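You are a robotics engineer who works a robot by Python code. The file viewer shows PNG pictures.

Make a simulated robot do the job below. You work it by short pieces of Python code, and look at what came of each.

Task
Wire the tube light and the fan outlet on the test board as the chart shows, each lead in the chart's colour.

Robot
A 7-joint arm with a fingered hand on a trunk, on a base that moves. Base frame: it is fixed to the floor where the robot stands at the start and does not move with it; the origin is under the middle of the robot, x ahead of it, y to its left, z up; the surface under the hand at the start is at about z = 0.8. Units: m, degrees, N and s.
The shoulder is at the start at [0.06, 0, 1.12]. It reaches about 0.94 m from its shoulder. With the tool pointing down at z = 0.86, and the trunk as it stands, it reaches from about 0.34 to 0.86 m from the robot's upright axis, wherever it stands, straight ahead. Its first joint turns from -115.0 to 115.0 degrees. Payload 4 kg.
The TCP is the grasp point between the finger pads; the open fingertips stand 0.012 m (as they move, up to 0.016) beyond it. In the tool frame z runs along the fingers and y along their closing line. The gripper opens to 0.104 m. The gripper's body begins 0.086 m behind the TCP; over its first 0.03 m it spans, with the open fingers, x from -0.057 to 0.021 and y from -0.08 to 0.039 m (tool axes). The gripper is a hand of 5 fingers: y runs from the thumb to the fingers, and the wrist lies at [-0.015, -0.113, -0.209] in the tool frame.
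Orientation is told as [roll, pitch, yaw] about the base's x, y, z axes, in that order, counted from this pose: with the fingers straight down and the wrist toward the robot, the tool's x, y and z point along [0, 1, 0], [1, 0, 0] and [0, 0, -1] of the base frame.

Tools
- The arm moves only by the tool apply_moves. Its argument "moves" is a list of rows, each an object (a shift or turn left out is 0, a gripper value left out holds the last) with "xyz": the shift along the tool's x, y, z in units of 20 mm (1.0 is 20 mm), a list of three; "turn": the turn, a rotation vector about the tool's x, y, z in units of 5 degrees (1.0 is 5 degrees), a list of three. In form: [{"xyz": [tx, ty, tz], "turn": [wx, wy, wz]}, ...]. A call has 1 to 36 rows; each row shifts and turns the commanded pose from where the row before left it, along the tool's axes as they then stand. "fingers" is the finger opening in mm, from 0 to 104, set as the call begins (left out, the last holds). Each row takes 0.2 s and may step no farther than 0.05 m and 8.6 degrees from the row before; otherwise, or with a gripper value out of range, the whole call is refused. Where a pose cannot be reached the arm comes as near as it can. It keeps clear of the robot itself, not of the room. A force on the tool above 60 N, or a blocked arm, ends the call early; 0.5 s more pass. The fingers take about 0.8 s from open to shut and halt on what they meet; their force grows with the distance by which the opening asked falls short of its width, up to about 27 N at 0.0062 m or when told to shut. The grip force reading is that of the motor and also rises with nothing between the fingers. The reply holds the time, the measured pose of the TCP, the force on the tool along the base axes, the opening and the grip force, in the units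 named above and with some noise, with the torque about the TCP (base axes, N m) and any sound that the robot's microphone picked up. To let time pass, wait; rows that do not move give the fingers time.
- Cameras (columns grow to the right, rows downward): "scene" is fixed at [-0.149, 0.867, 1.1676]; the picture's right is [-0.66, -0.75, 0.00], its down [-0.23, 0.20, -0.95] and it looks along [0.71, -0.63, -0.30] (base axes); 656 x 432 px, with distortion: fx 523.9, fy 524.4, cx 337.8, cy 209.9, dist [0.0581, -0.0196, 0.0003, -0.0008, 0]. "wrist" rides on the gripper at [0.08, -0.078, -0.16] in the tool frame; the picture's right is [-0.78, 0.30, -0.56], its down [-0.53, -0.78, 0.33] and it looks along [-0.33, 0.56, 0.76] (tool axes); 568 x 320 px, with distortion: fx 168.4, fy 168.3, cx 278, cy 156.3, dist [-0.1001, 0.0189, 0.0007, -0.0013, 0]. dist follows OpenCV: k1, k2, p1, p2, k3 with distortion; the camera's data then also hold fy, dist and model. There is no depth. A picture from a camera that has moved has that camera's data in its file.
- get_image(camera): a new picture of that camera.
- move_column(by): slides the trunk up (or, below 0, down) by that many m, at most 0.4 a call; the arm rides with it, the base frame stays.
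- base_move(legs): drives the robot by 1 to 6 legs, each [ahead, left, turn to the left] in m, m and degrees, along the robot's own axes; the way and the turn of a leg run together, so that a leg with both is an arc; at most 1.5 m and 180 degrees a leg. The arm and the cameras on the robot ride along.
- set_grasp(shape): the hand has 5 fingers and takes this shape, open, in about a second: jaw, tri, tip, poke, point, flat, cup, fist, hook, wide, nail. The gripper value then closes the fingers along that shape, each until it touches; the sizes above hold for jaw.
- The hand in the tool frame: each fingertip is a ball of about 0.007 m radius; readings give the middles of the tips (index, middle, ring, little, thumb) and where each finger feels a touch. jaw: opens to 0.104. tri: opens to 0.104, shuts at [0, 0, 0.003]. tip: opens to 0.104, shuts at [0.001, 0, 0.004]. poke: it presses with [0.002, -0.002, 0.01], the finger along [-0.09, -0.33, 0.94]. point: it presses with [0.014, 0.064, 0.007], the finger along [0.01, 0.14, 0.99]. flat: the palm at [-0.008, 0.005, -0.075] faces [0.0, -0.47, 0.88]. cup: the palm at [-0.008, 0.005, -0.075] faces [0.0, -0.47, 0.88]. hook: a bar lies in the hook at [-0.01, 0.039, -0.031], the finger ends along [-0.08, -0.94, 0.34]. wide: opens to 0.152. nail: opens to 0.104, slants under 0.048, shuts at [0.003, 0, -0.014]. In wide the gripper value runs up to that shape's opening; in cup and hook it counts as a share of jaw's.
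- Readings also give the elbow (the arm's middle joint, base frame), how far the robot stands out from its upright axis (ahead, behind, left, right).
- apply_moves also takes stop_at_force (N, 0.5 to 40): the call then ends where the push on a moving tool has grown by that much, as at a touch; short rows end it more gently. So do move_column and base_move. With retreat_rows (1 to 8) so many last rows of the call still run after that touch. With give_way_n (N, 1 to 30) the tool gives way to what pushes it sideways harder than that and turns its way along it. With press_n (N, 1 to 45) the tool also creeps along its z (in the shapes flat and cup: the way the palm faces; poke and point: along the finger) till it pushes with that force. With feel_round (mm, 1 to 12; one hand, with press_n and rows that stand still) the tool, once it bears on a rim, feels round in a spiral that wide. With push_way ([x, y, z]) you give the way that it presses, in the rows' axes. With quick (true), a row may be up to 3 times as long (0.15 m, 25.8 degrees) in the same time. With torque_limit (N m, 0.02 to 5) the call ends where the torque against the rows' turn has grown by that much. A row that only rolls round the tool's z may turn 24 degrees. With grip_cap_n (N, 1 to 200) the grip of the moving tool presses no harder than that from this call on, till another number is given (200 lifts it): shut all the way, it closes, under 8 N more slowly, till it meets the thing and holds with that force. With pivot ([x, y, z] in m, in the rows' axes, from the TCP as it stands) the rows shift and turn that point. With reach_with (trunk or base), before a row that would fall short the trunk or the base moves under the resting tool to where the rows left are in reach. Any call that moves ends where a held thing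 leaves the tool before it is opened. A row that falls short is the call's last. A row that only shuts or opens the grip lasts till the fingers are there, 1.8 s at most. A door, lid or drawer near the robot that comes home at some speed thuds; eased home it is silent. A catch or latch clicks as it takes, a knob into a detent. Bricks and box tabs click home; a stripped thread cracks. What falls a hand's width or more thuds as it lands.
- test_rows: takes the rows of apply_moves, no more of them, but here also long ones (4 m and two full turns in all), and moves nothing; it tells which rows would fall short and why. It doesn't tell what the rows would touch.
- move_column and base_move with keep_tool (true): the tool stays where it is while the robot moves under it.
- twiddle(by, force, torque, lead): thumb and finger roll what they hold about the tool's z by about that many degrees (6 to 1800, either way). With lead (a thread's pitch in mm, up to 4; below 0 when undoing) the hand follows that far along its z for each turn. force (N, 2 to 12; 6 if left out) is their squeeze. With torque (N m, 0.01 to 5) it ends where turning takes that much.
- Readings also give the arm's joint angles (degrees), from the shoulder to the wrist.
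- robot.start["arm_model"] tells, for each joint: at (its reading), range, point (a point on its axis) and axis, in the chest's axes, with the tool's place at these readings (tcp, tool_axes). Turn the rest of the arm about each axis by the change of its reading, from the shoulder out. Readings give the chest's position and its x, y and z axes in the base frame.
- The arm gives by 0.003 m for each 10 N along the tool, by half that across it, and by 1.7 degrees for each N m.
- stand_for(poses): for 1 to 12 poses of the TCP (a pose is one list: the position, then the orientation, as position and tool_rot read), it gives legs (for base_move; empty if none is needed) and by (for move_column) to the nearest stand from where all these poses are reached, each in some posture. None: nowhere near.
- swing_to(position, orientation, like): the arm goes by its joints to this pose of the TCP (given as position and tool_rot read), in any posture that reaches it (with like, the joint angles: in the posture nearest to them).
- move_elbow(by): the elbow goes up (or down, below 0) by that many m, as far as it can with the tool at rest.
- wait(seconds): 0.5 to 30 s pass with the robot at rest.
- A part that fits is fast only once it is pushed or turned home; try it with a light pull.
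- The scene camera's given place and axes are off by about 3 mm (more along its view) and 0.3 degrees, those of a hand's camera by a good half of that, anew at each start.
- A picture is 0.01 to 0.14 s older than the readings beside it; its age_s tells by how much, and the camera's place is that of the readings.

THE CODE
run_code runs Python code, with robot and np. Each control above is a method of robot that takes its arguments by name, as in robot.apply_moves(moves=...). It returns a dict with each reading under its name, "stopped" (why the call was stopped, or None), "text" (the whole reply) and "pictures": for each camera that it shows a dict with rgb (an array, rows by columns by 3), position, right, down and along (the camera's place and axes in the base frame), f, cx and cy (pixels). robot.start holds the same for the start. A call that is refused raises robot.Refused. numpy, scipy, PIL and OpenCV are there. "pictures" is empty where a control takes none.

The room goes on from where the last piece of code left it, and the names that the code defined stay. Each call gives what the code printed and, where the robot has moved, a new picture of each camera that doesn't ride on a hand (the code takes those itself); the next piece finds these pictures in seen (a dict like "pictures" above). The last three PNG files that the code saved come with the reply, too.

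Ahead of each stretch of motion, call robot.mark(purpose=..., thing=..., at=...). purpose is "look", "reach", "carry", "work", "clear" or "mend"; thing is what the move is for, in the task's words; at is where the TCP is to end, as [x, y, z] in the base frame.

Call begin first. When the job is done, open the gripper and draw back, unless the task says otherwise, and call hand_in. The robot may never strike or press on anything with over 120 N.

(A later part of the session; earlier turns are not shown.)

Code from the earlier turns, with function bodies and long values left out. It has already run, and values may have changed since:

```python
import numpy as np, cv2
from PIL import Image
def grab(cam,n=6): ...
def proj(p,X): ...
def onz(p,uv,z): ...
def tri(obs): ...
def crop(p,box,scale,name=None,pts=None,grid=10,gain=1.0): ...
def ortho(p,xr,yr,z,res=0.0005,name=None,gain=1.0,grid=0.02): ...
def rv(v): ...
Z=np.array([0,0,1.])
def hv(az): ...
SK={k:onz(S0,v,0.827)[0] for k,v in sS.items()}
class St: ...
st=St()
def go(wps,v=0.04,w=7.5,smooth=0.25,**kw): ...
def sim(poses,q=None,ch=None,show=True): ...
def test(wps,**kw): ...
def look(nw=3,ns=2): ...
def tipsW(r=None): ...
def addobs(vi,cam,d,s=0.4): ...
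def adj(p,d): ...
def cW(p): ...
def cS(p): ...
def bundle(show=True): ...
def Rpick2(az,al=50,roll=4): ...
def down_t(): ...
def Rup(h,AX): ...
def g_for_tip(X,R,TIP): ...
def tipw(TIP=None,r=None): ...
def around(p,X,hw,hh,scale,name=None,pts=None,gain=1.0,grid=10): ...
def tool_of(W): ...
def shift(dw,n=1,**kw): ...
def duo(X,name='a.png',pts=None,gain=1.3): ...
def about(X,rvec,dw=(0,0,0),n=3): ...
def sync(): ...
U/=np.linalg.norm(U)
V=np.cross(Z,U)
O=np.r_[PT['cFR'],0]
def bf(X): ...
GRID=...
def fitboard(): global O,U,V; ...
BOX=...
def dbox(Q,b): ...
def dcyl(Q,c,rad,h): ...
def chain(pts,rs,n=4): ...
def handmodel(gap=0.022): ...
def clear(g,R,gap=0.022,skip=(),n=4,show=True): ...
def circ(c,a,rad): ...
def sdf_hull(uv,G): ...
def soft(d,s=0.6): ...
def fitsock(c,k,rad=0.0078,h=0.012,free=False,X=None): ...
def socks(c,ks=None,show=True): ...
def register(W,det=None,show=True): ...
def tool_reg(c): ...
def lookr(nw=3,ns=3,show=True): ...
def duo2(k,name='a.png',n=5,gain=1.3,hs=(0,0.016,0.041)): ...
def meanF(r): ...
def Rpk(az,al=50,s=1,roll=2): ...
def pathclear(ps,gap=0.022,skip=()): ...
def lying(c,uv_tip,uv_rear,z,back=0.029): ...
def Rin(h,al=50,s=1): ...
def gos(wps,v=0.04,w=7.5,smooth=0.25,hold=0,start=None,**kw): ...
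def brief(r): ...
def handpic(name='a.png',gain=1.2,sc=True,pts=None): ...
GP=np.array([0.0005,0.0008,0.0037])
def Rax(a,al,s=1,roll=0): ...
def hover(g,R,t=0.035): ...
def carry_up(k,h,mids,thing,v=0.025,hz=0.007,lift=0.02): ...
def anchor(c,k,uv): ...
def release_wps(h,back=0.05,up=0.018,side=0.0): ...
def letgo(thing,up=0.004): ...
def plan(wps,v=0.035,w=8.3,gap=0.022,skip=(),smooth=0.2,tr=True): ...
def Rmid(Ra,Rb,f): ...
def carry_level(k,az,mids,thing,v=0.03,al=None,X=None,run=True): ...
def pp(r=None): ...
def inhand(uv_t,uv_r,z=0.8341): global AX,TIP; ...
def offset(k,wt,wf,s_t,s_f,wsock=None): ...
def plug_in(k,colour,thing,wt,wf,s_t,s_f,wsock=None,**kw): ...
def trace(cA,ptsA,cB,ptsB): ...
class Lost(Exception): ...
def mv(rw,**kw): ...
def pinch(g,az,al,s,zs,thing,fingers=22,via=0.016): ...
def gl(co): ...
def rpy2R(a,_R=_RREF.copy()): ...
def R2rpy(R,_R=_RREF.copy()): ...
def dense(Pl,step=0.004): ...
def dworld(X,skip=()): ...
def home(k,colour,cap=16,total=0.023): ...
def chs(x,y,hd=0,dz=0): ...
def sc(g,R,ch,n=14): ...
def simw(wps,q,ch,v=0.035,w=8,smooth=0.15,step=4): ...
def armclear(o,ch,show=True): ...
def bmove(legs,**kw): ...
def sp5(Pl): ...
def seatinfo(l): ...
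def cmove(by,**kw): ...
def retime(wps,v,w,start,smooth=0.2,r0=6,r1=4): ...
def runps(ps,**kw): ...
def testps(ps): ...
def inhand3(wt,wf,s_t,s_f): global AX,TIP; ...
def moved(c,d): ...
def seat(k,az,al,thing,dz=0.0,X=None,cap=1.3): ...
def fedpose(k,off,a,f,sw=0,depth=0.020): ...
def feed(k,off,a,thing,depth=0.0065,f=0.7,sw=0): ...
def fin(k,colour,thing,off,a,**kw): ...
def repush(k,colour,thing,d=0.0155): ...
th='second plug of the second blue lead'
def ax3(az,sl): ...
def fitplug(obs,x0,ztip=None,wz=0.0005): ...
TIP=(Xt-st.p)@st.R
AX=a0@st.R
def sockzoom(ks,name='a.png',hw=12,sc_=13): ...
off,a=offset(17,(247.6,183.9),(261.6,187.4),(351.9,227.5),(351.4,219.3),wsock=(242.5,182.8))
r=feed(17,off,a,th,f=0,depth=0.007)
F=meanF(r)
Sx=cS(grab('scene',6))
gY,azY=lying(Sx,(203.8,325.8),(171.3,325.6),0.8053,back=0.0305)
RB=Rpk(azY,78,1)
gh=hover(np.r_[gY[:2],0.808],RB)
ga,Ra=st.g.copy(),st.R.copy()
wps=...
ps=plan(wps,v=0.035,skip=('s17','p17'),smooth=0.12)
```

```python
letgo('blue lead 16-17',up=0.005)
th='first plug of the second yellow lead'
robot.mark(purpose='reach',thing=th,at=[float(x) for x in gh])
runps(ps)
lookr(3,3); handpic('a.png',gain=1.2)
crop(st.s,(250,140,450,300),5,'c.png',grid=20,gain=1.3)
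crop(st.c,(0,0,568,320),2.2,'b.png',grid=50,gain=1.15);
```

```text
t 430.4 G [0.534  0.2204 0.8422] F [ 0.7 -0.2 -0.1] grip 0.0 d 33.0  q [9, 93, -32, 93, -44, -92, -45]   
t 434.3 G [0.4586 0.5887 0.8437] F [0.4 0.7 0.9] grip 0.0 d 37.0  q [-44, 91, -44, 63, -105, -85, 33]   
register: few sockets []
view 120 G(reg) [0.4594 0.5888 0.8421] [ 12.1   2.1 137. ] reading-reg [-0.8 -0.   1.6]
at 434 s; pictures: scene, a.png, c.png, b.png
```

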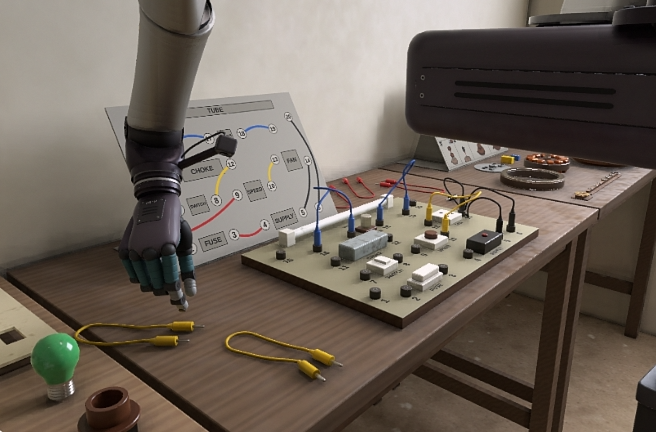

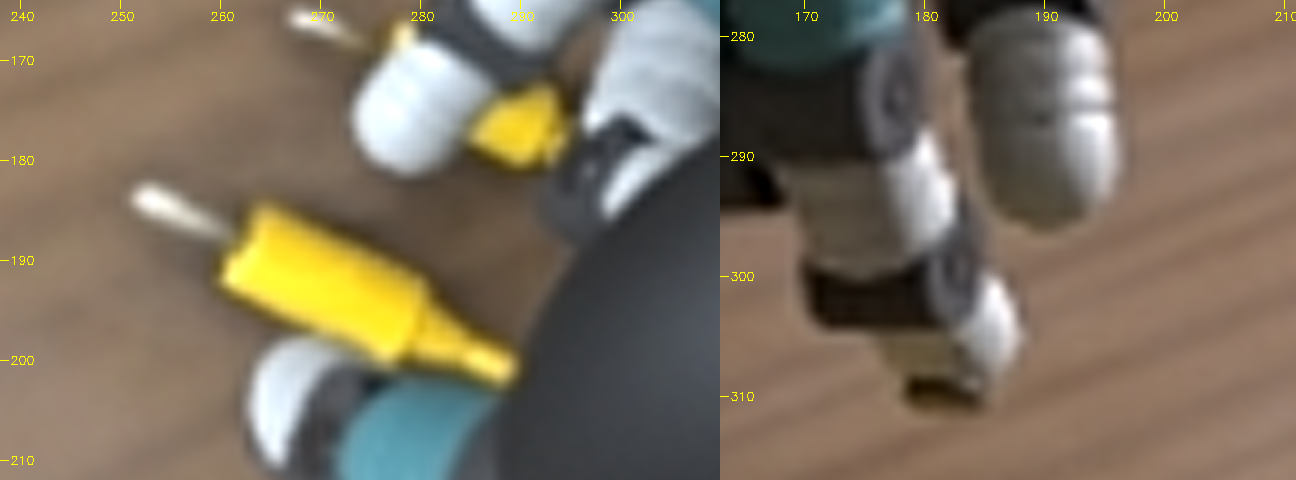

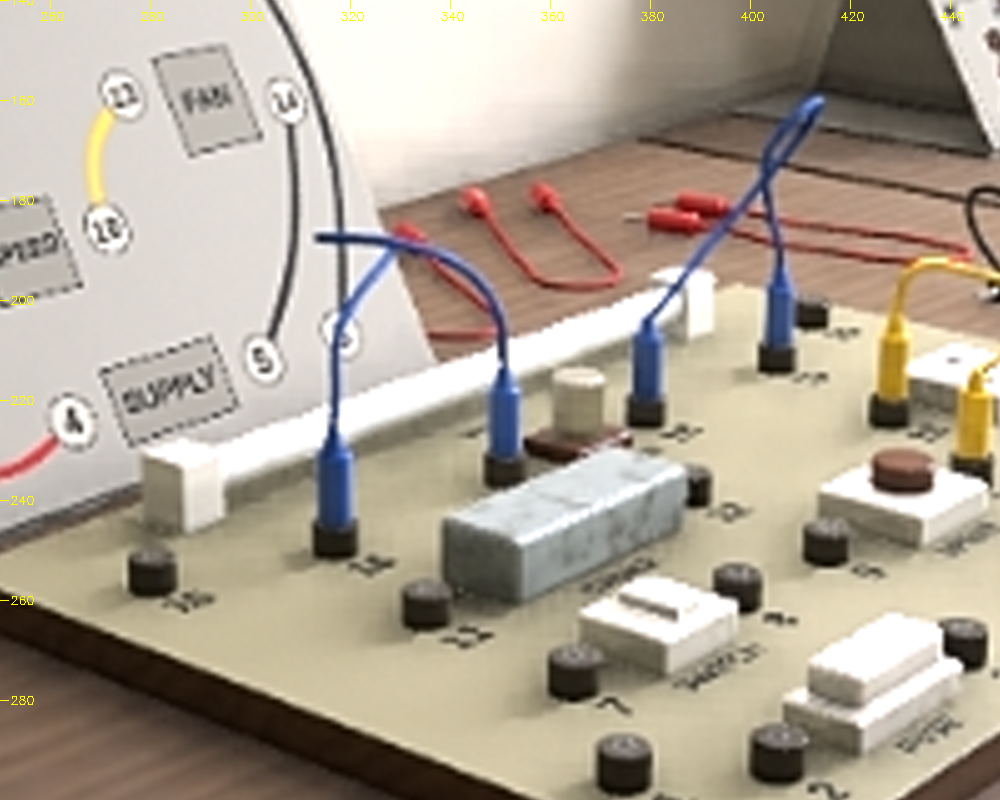

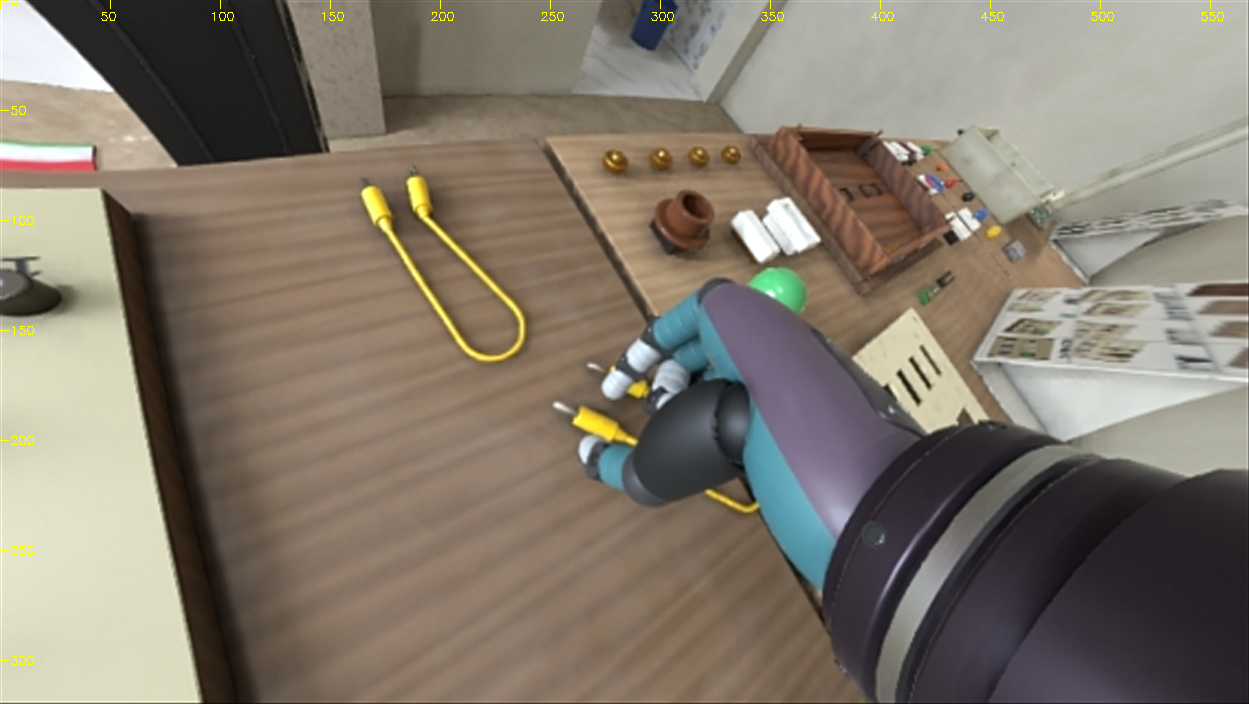

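```python
BOX['cord1617']=(0.245,0.33,0.25,0.40,0.045,0.105)
g,az=lying(st.c,(251.4,183.2),(278.7,196.6),0.8055,back=0.0315)
print(tri([(st.c,(251.4,183.2)),(st.s,(203.8,325.7))]))
r=pinch(g,az,78,1,0.7993,th); seatinfo(r)
lookr(3,3); handpic('a.png',gain=1.2)
```

```text
az 225.9 len 41.9 pinch [0.4612 0.5999 0.8055]
(array([0.4387, 0.5777, 0.804 ]), [array([0.14, 0.03]), array([0.15, 0.01])])
t 435.7 G [0.4578 0.6017 0.8086] F [ 0.8  0.1 -0.3] grip 0.1 d 37.0  q [-42, 95, -42, 57, -103, -83, 36]   
t 437.4 G [0.4583 0.6019 0.8093] F [0.2 0.  0.3] grip 5.3 d 20.1 touch IT q [-42, 95, -42, 57, -103, -83, 36]   
437.4 touch dz [np.float64(-1.8), np.float64(-0.3)] d 20.1 gap 0.0062 F 0.28 grip 5.3 Gz 0.8093
register: few sockets []
view 121 G(reg) [0.4578 0.602  0.8087] [ 12.    1.8 135.8] reading-reg [ 0.5 -0.1  0.5]
at 437 s; pictures: scene, a.png
```

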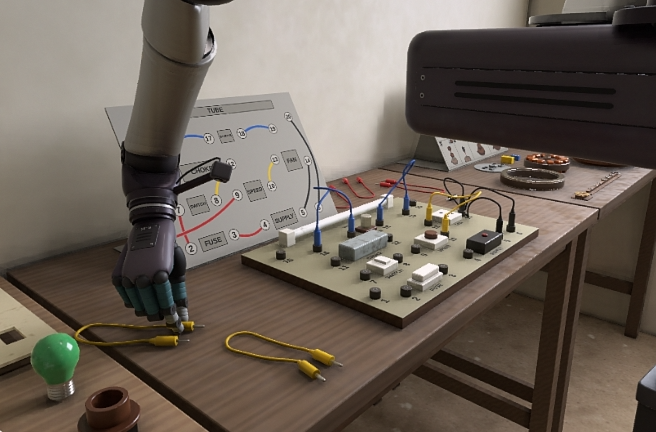

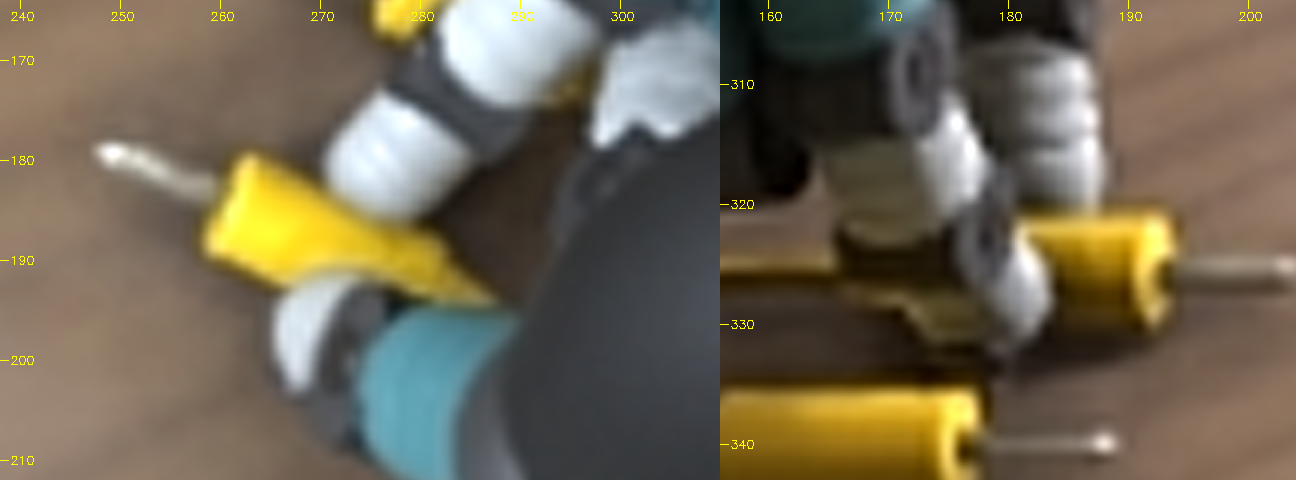

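```python
r=mv(shift([0,0,-0.003],2)+[{'xyz':[0,0,0]}]*1,fingers=0,grip_cap_n=1); seatinfo(r)
r=mv([{'xyz':[0,0,0]}]*1,fingers=0,grip_cap_n=5); seatinfo(r)
lookr(3,3); handpic('a.png',gain=1.2)
```

```text
t 438.6 G [0.4589 0.6019 0.8091] F [-1.7 -0.5  8.1] grip 1.0 d 23.4 touch IT q [-42, 96, -42, 56, -103, -84, 36]   
438.6 touch dz [np.float64(-5.8), np.float64(-2.3)] d 23.4 gap 0.0066 F 8.1 grip 1.0 Gz 0.8091
t 439.5 G [0.4586 0.6022 0.8091] F [-1.   0.   7.8] grip 5.1 d 22.3 touch IT q [-42, 95, -42, 57, -103, -84, 36]   
439.5 touch dz [np.float64(-2.5), np.float64(-2.0)] d 22.3 gap 0.0052 F 7.81 grip 5.1 Gz 0.8091
register: few sockets []
view 122 G(reg) [0.4593 0.6003 0.8071] [ 11.9   1.5 136. ] reading-reg [-0.7  1.9  2. ]
at 439 s; pictures: scene, a.png
```

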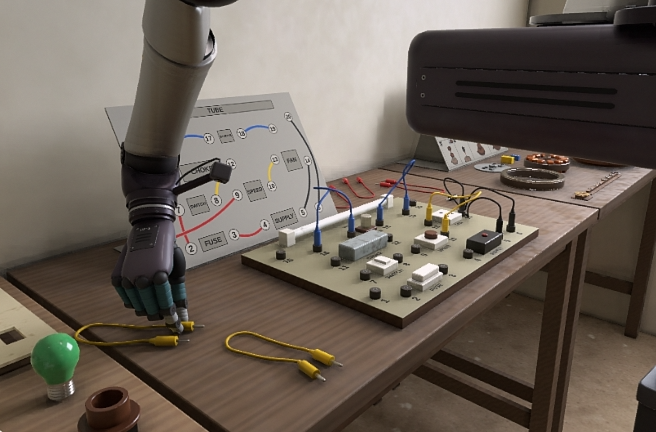

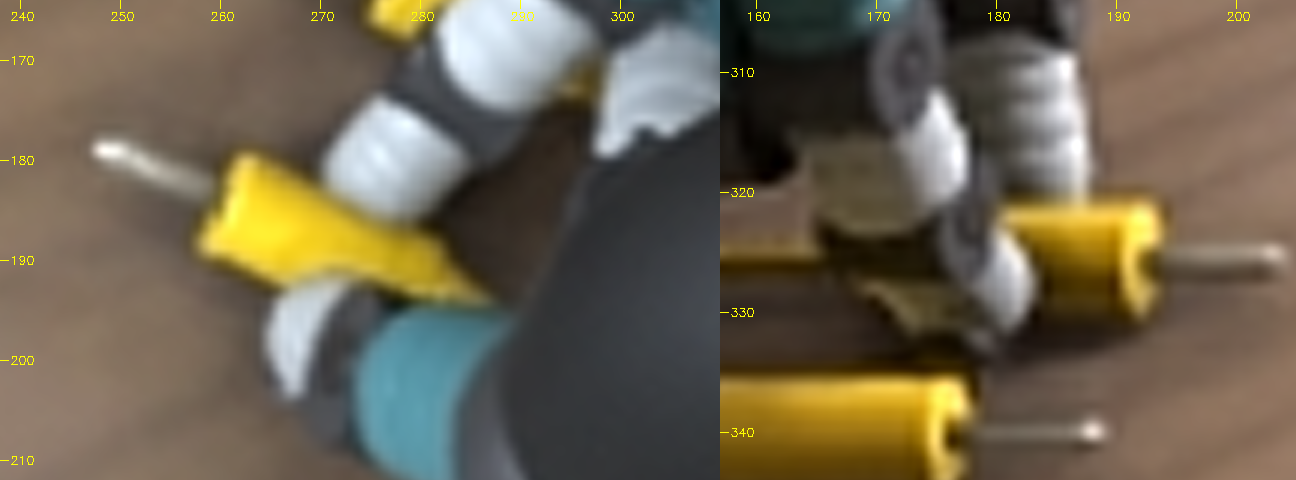

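```python
st.g=st.g-[0,0,0.002]
carry_level(7,256,[((0.43,0.53,0.852),238),((0.40,0.42,0.858),252)],th,v=0.028)
lookr(3,0); seatinfo(st.r)
seat(7,256,52,th,dz=-0.0002,X=SK[7]-hv(256)*0.003)
crop(st.s,(70,200,420,400),3.5,'c.png',grid=20,gain=1.4);
```

```text
sim n 13 end [ -38.   93.  -52.   90. -117.  -77.  -22.    0.] min [ -45.   88.  -53.   58. -118.  -85.  -22.    0.] max [ -38.   94.  -42.   90. -104.  -77.   35.    0.]
path clearance [(10.3, 'tips', 's7', 11), (20.0, 'tips', 's7', 10), (33.3, 'tips', 's7', 9)]
t 440.8 G [0.4603 0.6007 0.8187] F [ 1.  -0.1 -0.3] grip 5.0 d 22.3 touch IT q [-42, 94, -43, 58, -103, -84, 36]   
t 443.7 G [0.3823 0.3332 0.8483] F [ 0.4  0.1 -0.3] grip 4.4 d 22.1 touch IT q [-38, 91, -52, 90, -118, -77, -21]   
reg n 2 rot [-0.06  0.01  0.  ] mm [ 0.2  0.4 -0.2] med res 0.07
view 123 G(reg) [0.3823 0.3317 0.8475] [ 12.1   2.1 165.8] reading-reg [0.1 1.5 0.8]
443.7 touch dz [np.float64(-0.0), np.float64(-2.0)] d 22.1 gap 0.0059 F -0.3 grip 4.4 Gz 0.8483
t 445.2 G [0.3823 0.332  0.8379] F [ 0.9 -1.1  5. ] grip 5.4 d 22.1 touch IT q [-38, 92, -51, 89, -118, -76, -20]   
t 446.9 G [0.3847 0.3322 0.8348] F [-0.5  0.2  1.6] grip 1.3 d 24.7 touch IT q [-46, 103, -55, 77, -126, -84, 8]   
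register: few sockets [3]
reg n 1 rot [-0.08  0.1  -0.03] mm [0.8 0.7 0.3] med res 0.14
view 124 G(reg) [0.3826 0.3324 0.8342] [ 38.2   2.1 166. ] reading-reg [ 2.1 -0.3  0.6]
pinch above the plug axis, mm: 0.0 pp [0.0006 0.0006 0.0035]
446.9 touch dz [np.float64(-0.8), np.float64(-0.2)] d 24.7 gap 0.0093 F 1.56 grip 1.3 Gz 0.8348
at 447 s; pictures: scene, a.png, c.png
```

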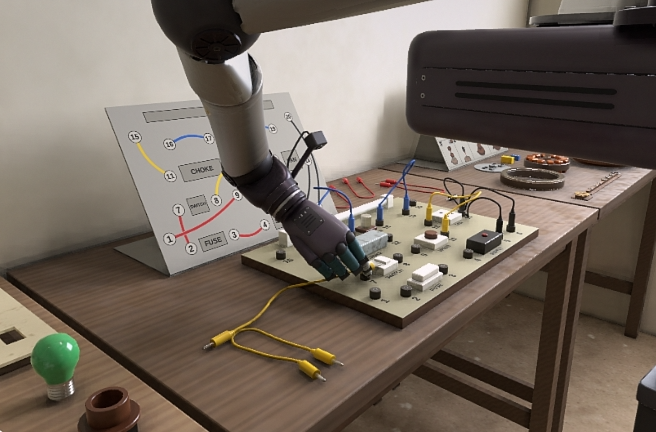

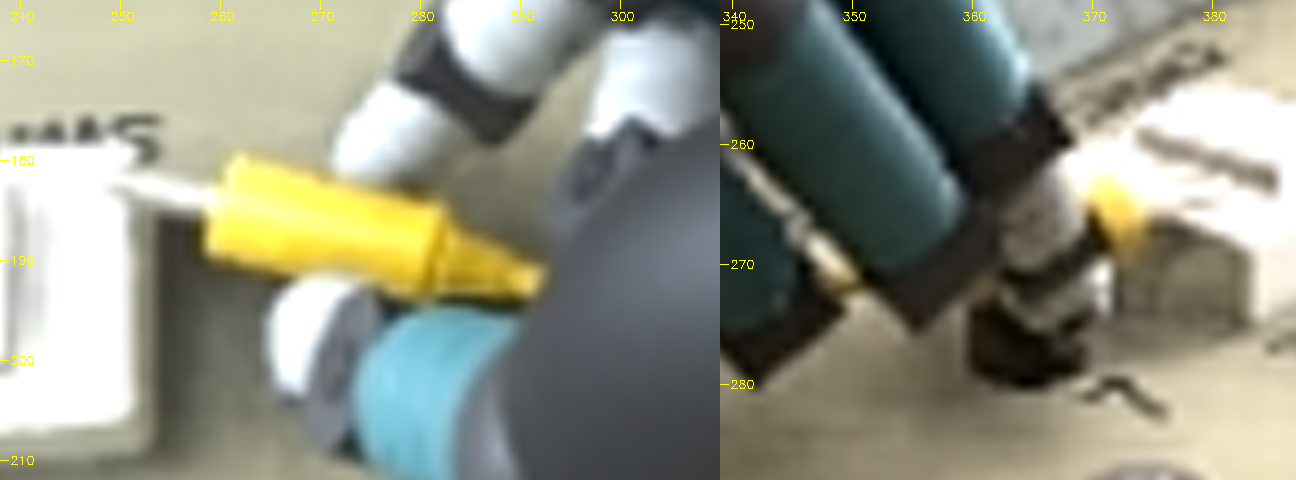

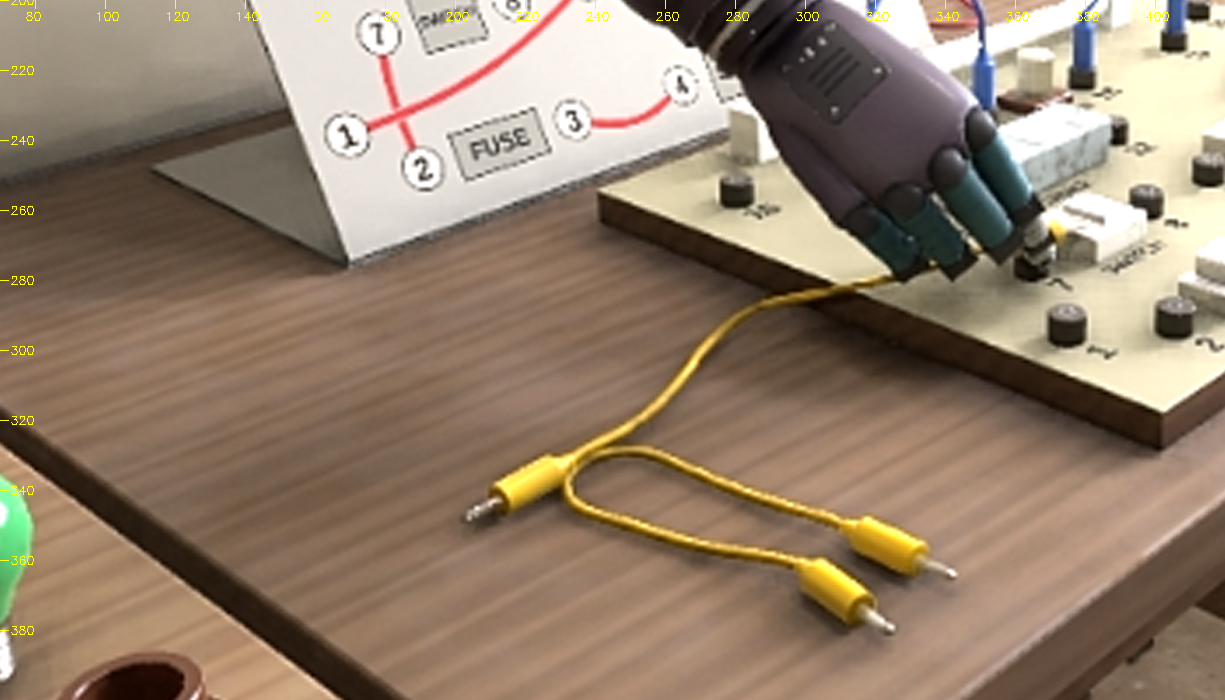

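```python
r=mv([{'xyz':[0,0,0]}]*1,fingers=0,grip_cap_n=8); seatinfo(r)
lookr(3,0); handpic('a.png',sc=False)
inhand((248.2,181.8),(281.6,189.5))
print(GRID[12],BOX['choke'])
for h in (120,135,150,165,180,190,200,208):
    for hz in (0.013,0.017):
        print(h,hz,end=' '); clear(SK[12]+[0,0,hz],Rup(h,AX),0.010,skip=('s12','board'),n=3)
v=st.views[101]['c']; ortho(v,(0.42,0.52),(0.14,0.24),0.844,res=0.00015,name='b.png',grid=0.01);
```

```text
t 447.7 G [0.3846 0.3323 0.8347] F [0.  0.3 1.2] grip 8.1 d 21.9 touch IT q [-46, 103, -55, 77, -126, -84, 8]   
447.7 touch dz [np.float64(-0.6), np.float64(0.1)] d 21.9 gap 0.0076 F 1.17 grip 8.1 Gz 0.8347
register: few sockets [3]
reg n 1 rot [-0.08  0.1  -0.03] mm [0.7 0.7 0.3] med res 0.14
view 125 G(reg) [0.3825 0.3325 0.8341] [ 38.2   2.1 166.1] reading-reg [ 2.  -0.3  0.6]
TIP [ 0.0259 -0.0001  0.0237] AX [ 0.7848 -0.0341  0.6188] len 0.04112197341937056
(185, 255) (0.167, 0.203, 0.279, 0.381, 0, 0.028)
120 0.013 [(0.2, 'index', 'choke'), (12.7, 'tips', 'choke'), (14.2, 'thumb', 'choke')]
120 0.017 [(3.1, 'index', 'choke'), (12.8, 'tips', 'choke'), (15.9, 'thumb', 'choke')]
135 0.013 [(-2.0, 'index', 'choke'), (10.1, 'tips', 'choke'), (16.3, 'curl', 'choke')]
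135 0.017 [(1.6, 'index', 'choke'), (10.2, 'tips', 'choke'), (20.2, 'curl', 'choke')]
150 0.013 [(-2.7, 'index', 'choke'), (7.9, 'tips', 'choke'), (16.4, 'curl', 'choke')]
150 0.017 [(1.2, 'index', 'choke'), (8.0, 'tips', 'choke'), (20.4, 'curl', 'choke')]
165 0.013 [(-2.8, 'index', 'choke'), (6.4, 'tips', 'choke'), (16.4, 'curl', 'choke')]
165 0.017 [(1.1, 'index', 'choke'), (6.5, 'tips', 'choke'), (20.4, 'curl', 'choke')]
180 0.013 [(-2.2, 'index', 'choke'), (5.5, 'tips', 'choke'), (16.7, 'curl', 'choke')]
180 0.017 [(1.5, 'index', 'choke'), (5.6, 'tips', 'choke'), (20.6, 'curl', 'choke')]
190 0.013 [(-1.1, 'index', 'choke'), (5.3, 'tips', 'choke'), (17.0, 'curl', 'choke')]
190 0.017 [(2.2, 'index', 'choke'), (5.4, 'tips', 'choke'), (21.0, 'curl', 'choke')]
200 0.013 [(0.3, 'cam', 'p5'), (0.8, 'index', 'choke'), (2.7, 'cam', 'k5')]
200 0.017 [(3.0, 'cam', 'p5'), (3.5, 'index', 'choke'), (3.6, 'cam', 'k5')]
208 0.013 [(-20.1, 'cam', 'k5'), (-8.0, 'cam', 'p5'), (2.7, 'index', 'choke')]
208 0.017 [(-18.5, 'cam', 'k5'), (-4.0, 'cam', 'p5'), (5.0, 'index', 'choke')]
at 448 s; pictures: scene, a.png, b.png
```

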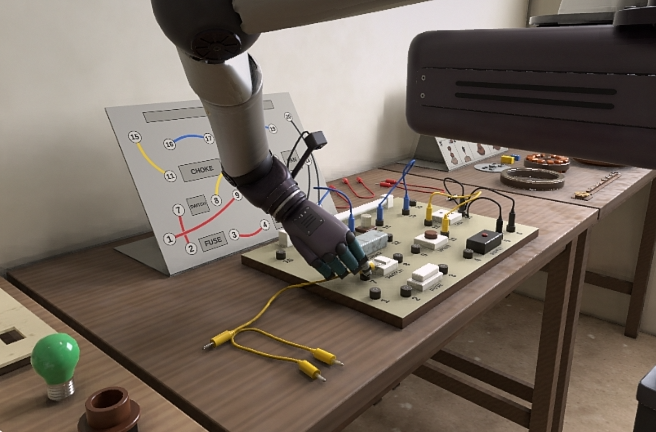

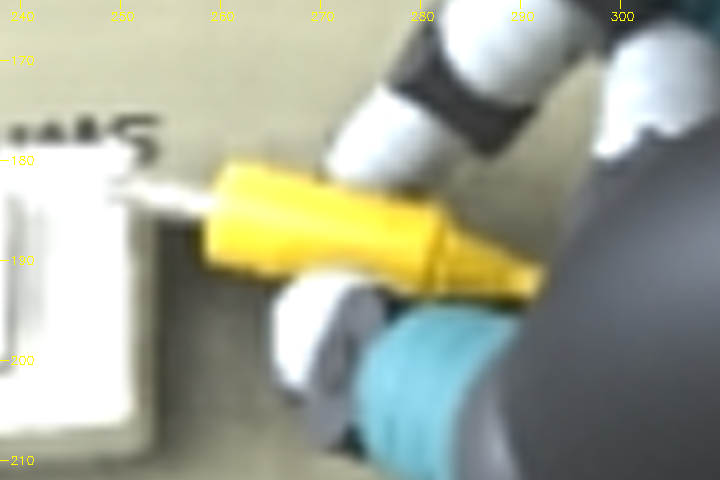

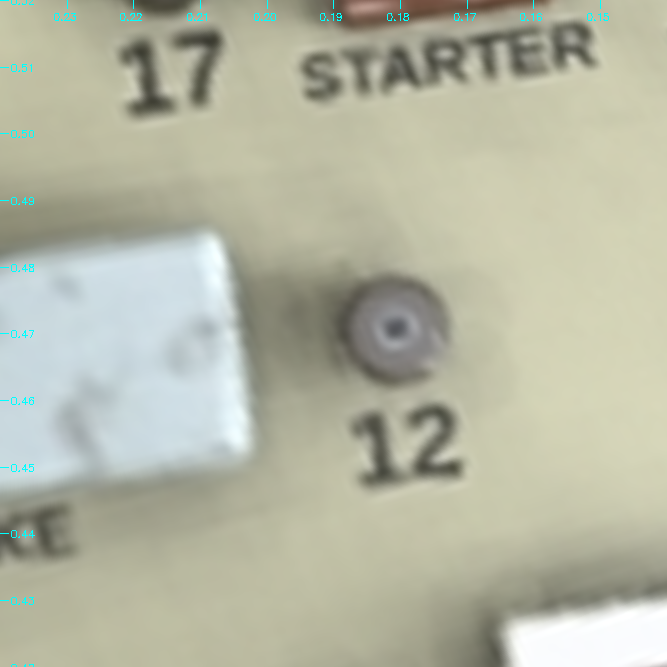

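```python
Ri=rv(hv(192)*np.radians(-2.5))@Rup(192,AX); print(Ri[2,1]*22); gi=g_for_tip(SK[12]+[0,0,0.007],Ri,TIP)
wps=[(st.g+[0,0,0.02],st.R),(np.array([0.405,0.28,0.935]),Rpk(252,56,1)),(np.array([0.438,0.215,0.982]),Rpk(238,62,1)),(np.array([0.462,0.172,0.982]),Rpk(222,75,1)),(np.array([0.462,0.178,0.925]),Rpk(200,118,1)),(gi+[0,0,0.016],Ri),(gi,Ri)]
ps=retime(wps,0.02,8,(st.g,st.R),smooth=0.1,r0=2,r1=2); sim(ps); pathclear(ps[1:],0.012,skip=('s12',))
robot.mark(purpose='carry',thing=th+' to socket 12',at=[float(x) for x in gi])
j=int(np.argmin([np.linalg.norm(p_[0]-wps[3][0]) for p_ in ps]))+1; print(j,len(ps))
if testps(ps):
    runps(ps[:j]); rest=ps[j:]
    lookr(2,2); handpic('a.png')
    crop(st.s,(220,100,460,340),4,'c.png',grid=20,gain=1.3)
```

```text
1.7093918222899633
sim n 25 end [ 34.  84. -22.  82. -94. -86. -48.   0.] min [ -48.   74.  -68.   69. -130.  -98.  -48.    0.] max [ 34. 103. -22.  88. -94. -84.   7.   0.]
path clearance [(17.4, 'tips', 's7', 0), (20.5, 'tips', 'choke', 23), (24.8, 'tips', 'choke', 22)]
14 25
every row is in reach
t 452.0 G [0.4607 0.1741 0.9806] F [-0.1  0.3 -0.7] grip 8.2 d 21.9 touch IT q [-8, 86, -64, 69, -122, -101, -3]   
reg n 4 rot [-0.06  0.14  0.  ] mm [0.6 0.2 0.2] med res 0.05
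view 126 G(reg) [0.4604 0.1731 0.9802] [ 14.5   2.  132.4] reading-reg [0.3 1.  0.4]
at 452 s; pictures: scene, a.png, c.png
```

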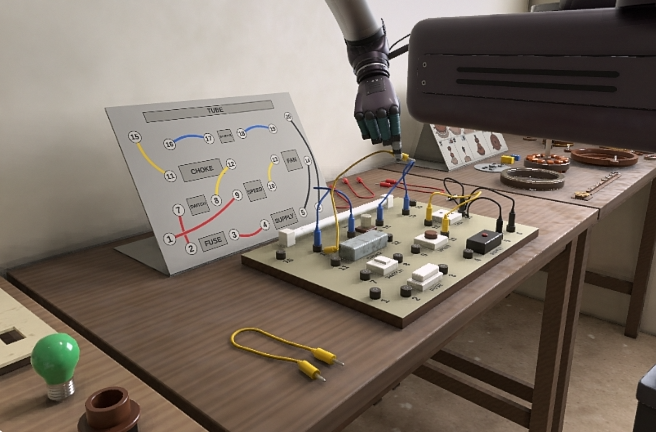

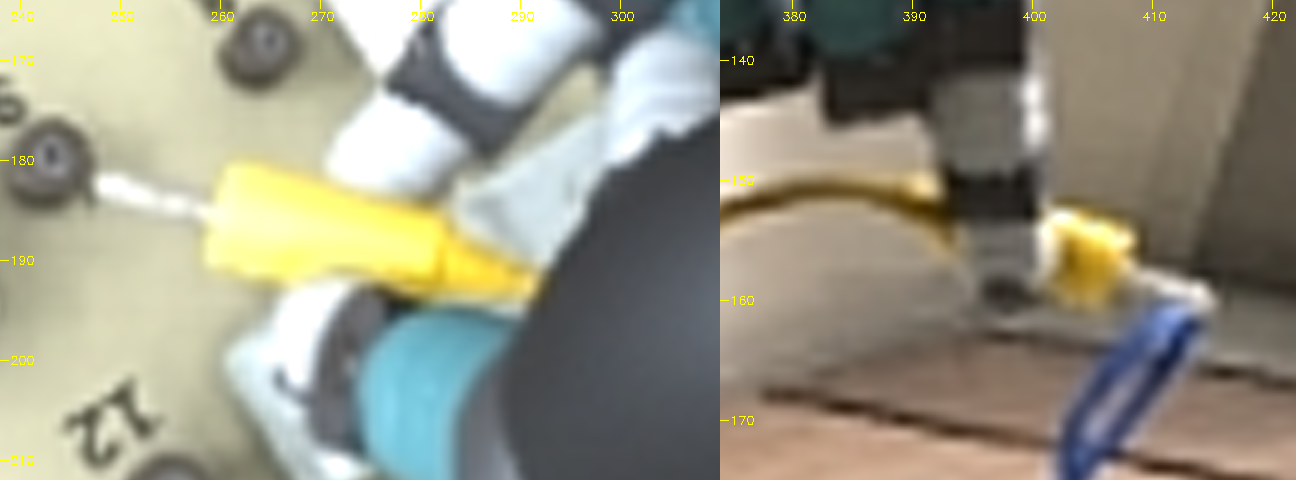

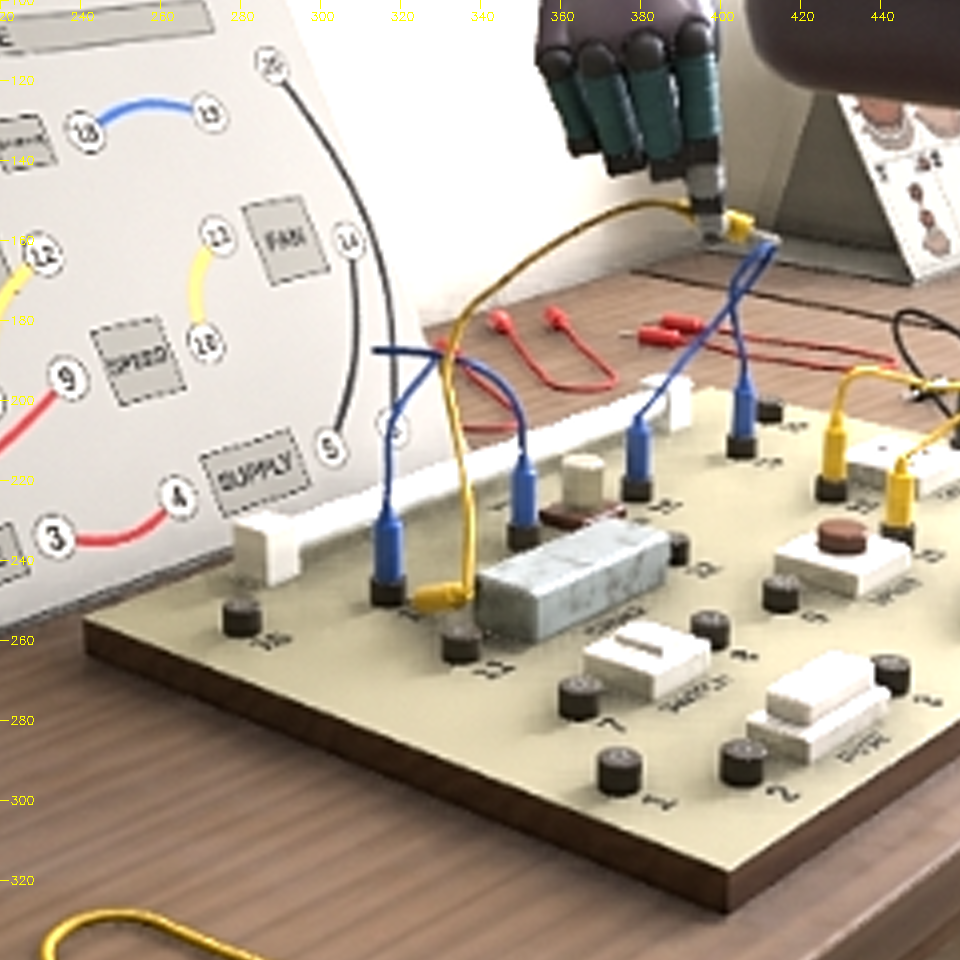

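```python
wps=[(np.array([0.452,0.19,1.055]),Rpk(236,62,1)),(np.array([0.405,0.275,1.06]),Rpk(268,58,1))]
ps=retime(wps,0.022,7,(st.g,st.R),smooth=0.1,r0=3,r1=4); sim(ps)
robot.mark(purpose='carry',thing=th+' to socket 8, other plug to the open side',at=[float(SK[8][0]),float(SK[8][1]),0.866])
if testps(ps):
    runps(ps); lookr(2,2); handpic('a.png')
    crop(st.s,(220,80,460,340),4,'c.png',grid=20,gain=1.3)
    crop(st.c,(0,0,568,320),2.2,'b.png',grid=50,gain=1.15)
```

```text
sim n 12 end [ -52.   90.  -81.   98. -134.  -91.  -28.    0.] min [ -52.   80.  -81.   69. -138. -100.  -28.    0.] max [  -7.   90.  -61.   98. -125.  -90.   -1.    0.]
every row is in reach
t 455.3 G [0.4051 0.2771 1.0599] F [ 0.5  0.5 -0.7] grip 7.8 d 21.9 touch IT q [-50, 80, -72, 97, -142, -85, -21]   
reg n 2 rot [ 0.04  0.09 -0.16] mm [ 1.2 -0.2 -0. ] med res 0.07
view 127 G(reg) [0.4062 0.2759 1.0585] [ 32.    1.8 177.8] reading-reg [-1.1  1.3  1.4]
at 456 s; pictures: scene, a.png, c.png, b.png
```

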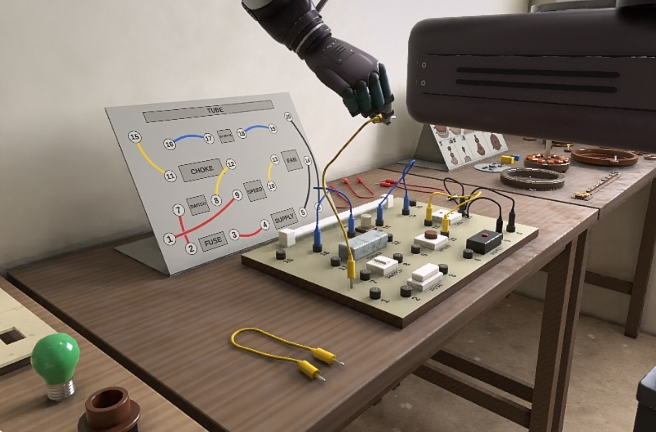

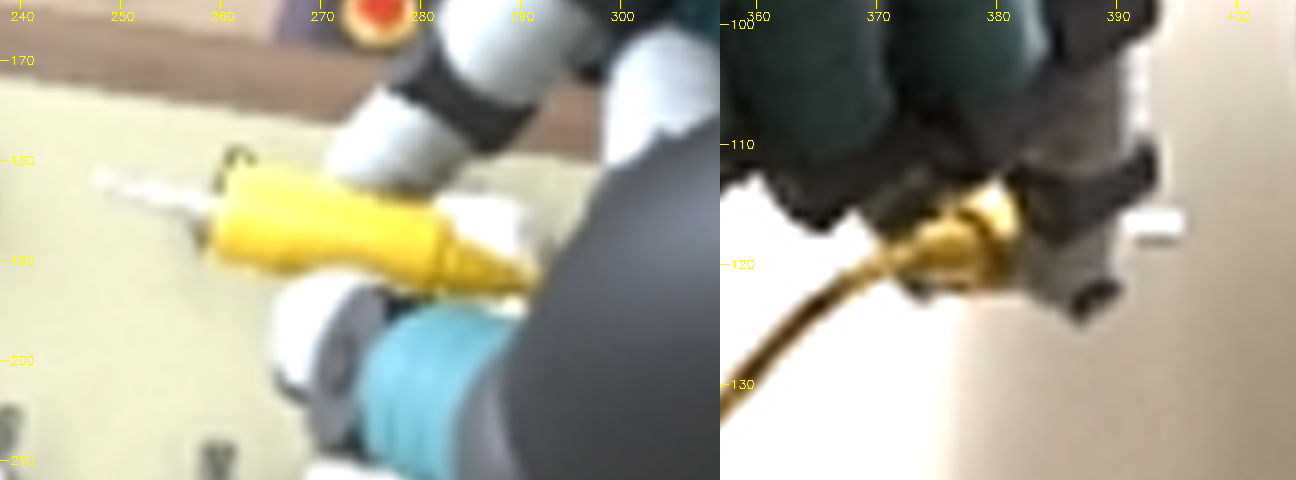

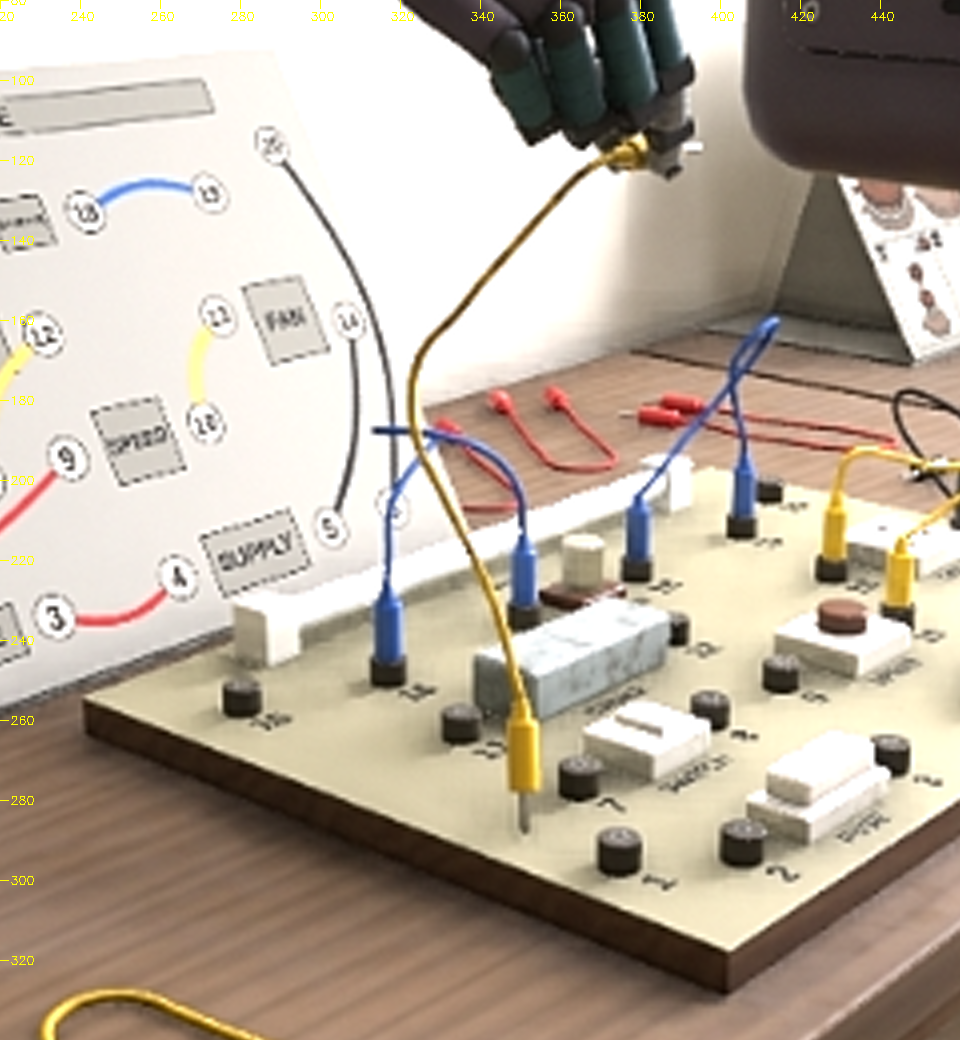

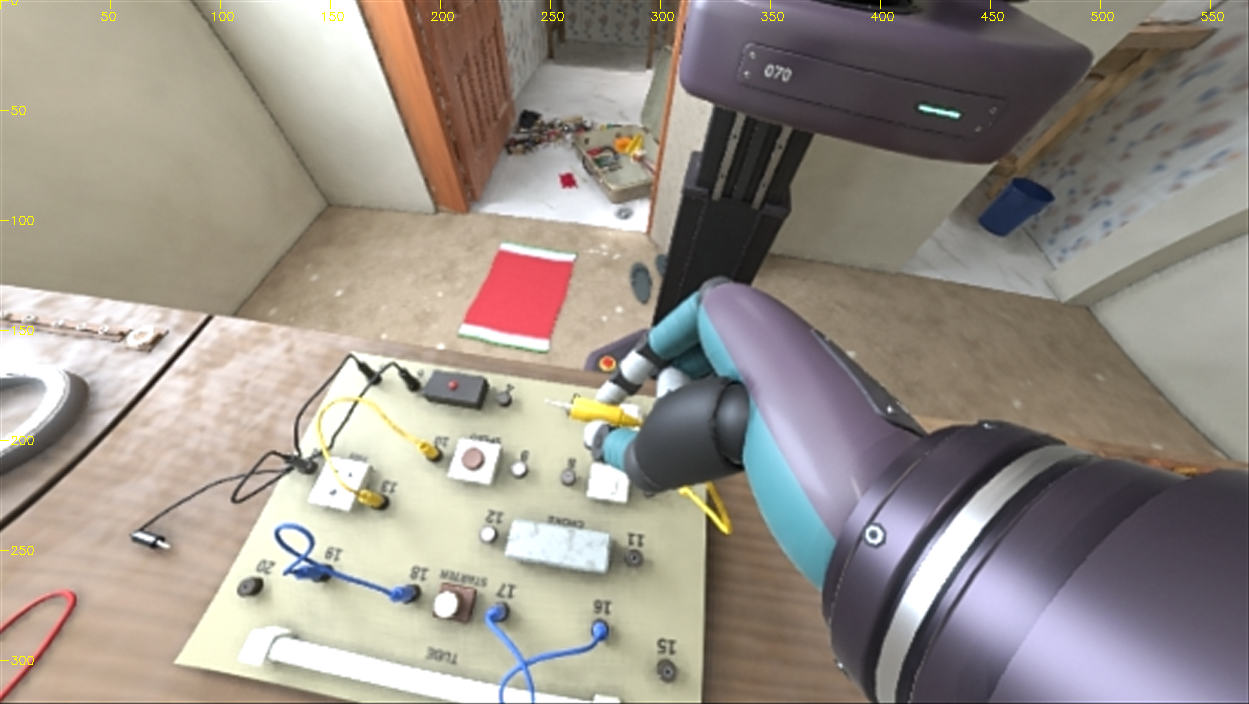

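```python
print({k:np.round(v,4).tolist() for k,v in SK.items()})
print(BOX.keys() if isinstance(BOX,dict) else BOX)
print(O,U,V,GP)
lookr(3,3)
crop(st.s,(0,0,656,432),1.8,'a.png',grid=50,gain=1.2)
crop(st.c,(0,0,568,320),2,'b.png',grid=50,gain=1.2)
```

```text
{1: [0.3279, 0.3631, 0.8281], 2: [0.3027, 0.3245, 0.8281], 3: [0.3161, 0.2204, 0.8281], 4: [0.327, 0.1361, 0.8281], 5: [0.3423, 0.0171, 0.8281], 6: [0.3494, -0.0375, 0.8281], 7: [0.3826, 0.3298, 0.8281], 8: [0.3942, 0.2405, 0.8281], 9: [0.4012, 0.186, 0.8281], 10: [0.414, 0.0868, 0.8281], 11: [0.4533, 0.3288, 0.8281], 12: [0.4725, 0.1801, 0.8281], 13: [0.4786, 0.0548, 0.8281], 14: [0.4716, -0.0469, 0.8281], 15: [0.5375, 0.38, 0.8281], 16: [0.521, 0.3124, 0.8281], 17: [0.5332, 0.2181, 0.8281], 18: [0.5447, 0.1289, 0.8281], 19: [0.5568, 0.0347, 0.8281], 20: [0.5899, -0.0266, 0.8281]}
dict_keys(['board', 'fan', 'speed', 'knob', 'supply', 'fuse', 'switch', 'choke', 'starter', 'tube', 'can', 'cord1819', 'cord1617'])
[ 0.3217 -0.0965  0.    ] [0.9918 0.1279 0.    ] [-0.1279  0.9918  0.    ] [0.0005 0.0008 0.0037]
reg n 2 rot [ 0.04  0.09 -0.16] mm [ 1.3 -0.2 -0. ] med res 0.07
view 128 G(reg) [0.4061 0.2759 1.0585] [ 32.    1.8 177.8] reading-reg [-1.1  1.3  1.4]
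at 456 s; pictures: a.png, b.png
```

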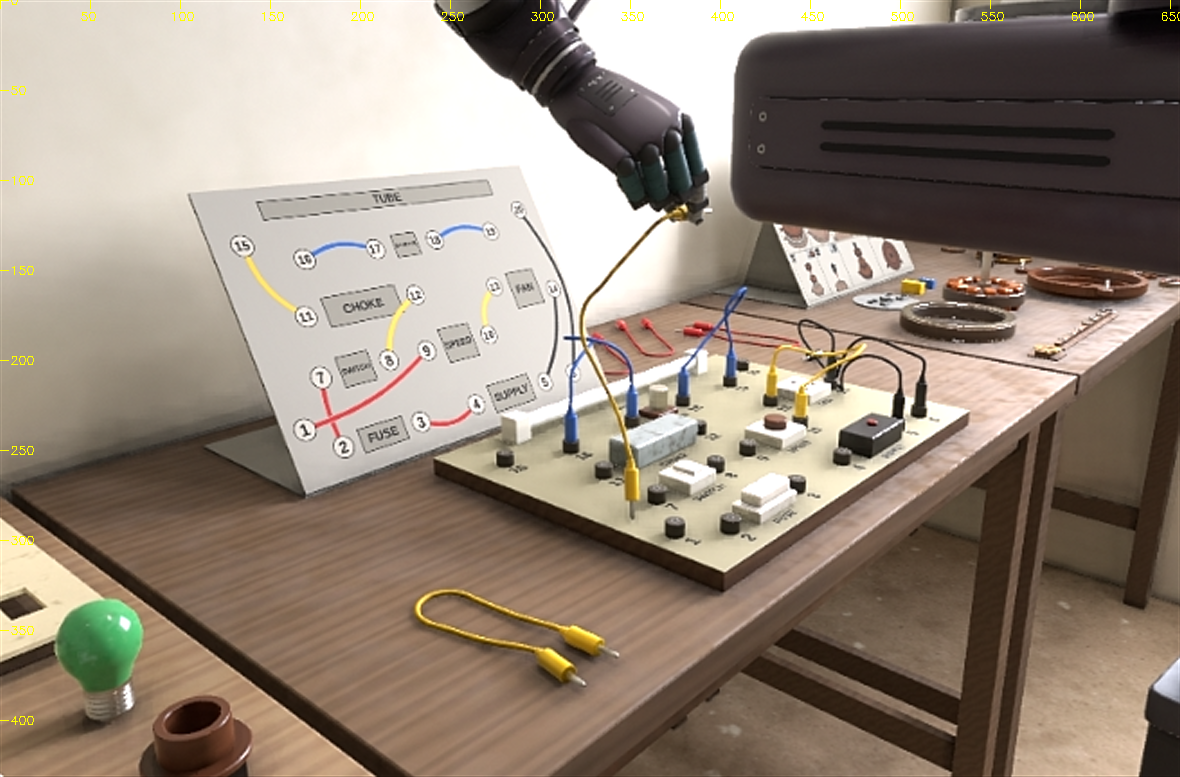

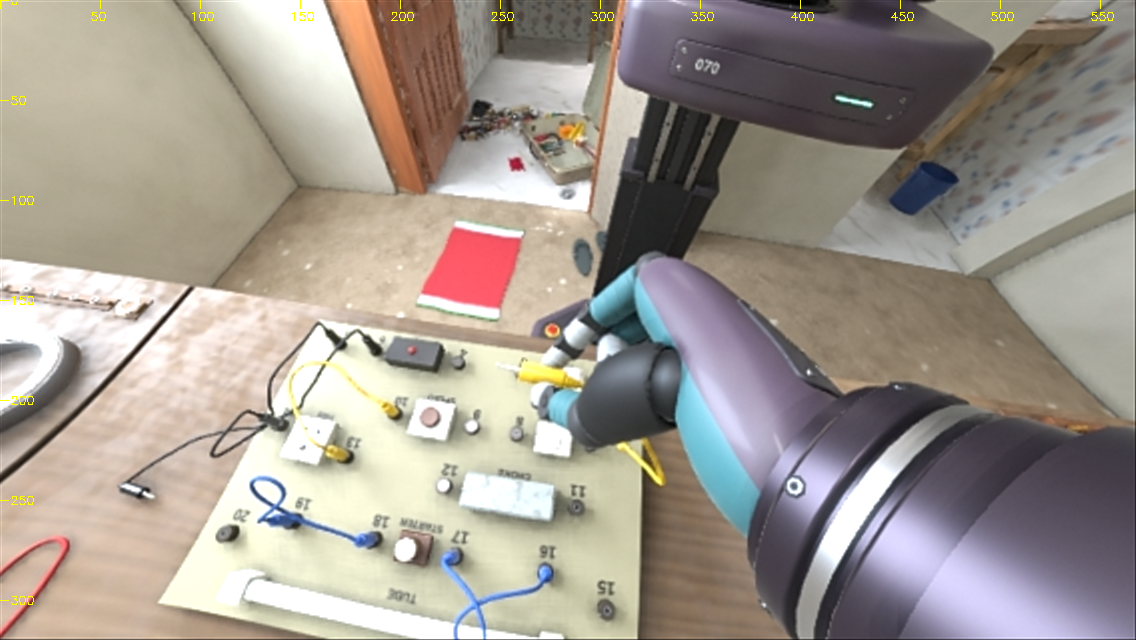

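```python
a=crop(st.s,(310,150,390,300),6,None,grid=10,gain=1.1); b=crop(st.c,(280,180,360,260),11.25,None,grid=10,gain=1.3)
Image.fromarray(np.hstack([a,b])).save('a.png')
for z in (0.816,0.82,0.825,0.83,0.84): print(z,onz(st.s,[(351.3,288)],z), proj(st.c,onz(st.s,[(351.3,288)],z)), proj(st.c,onz(st.s,[(351.3,288)],z)+[0,0,0.05]))
print(BOX)
```

```text
0.816 [[0.3713 0.3687 0.816 ]] [[311.4421 222.5723]] [[316.4397 217.9245]]
0.82 [[0.3653 0.3744 0.82  ]] [[314.4358 220.4299]] [[319.7834 215.5113]]
0.825 [[0.3579 0.3814 0.825 ]] [[318.1891 217.7318]] [[323.9741 212.4718]]
0.83 [[0.3504 0.3885 0.83  ]] [[321.9532 215.0123]] [[328.1748 209.4083]]
0.84 [[0.3356 0.4026 0.84  ]] [[329.5074 209.5136]] [[336.597  203.2149]]
{'board': (0, 0.34, 0, 0.48, -0.016, 0), 'fan': (0.14, 0.19, 0.055, 0.105, 0, 0.013), 'speed': (0.092, 0.138, 0.195, 0.245, 0, 0.013), 'knob': (0.103, 0.127, 0.208, 0.232, 0, 0.025), 'supply': (0.016, 0.054, 0.134, 0.206, 0, 0.025), 'fuse': (0.02, 0.05, 0.335, 0.4, 0, 0.024), 'switch': (0.095, 0.135, 0.349, 0.391, 0, 0.019), 'choke': (0.167, 0.203, 0.279, 0.381, 0, 0.028), 'starter': (0.238, 0.262, 0.222, 0.258, 0, 0.007), 'tube': (0.302, 0.326, 0.069, 0.411, 0, 0.029), 'can': (0.242, 0.258, 0.231, 0.249, 0, 0.032), 'cord1819': (0.228, 0.258, 0.088, 0.2, 0.045, 0.125), 'cord1617': (0.245, 0.33, 0.25, 0.4, 0.045, 0.105)}
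at 456 s; pictures: a.png
```

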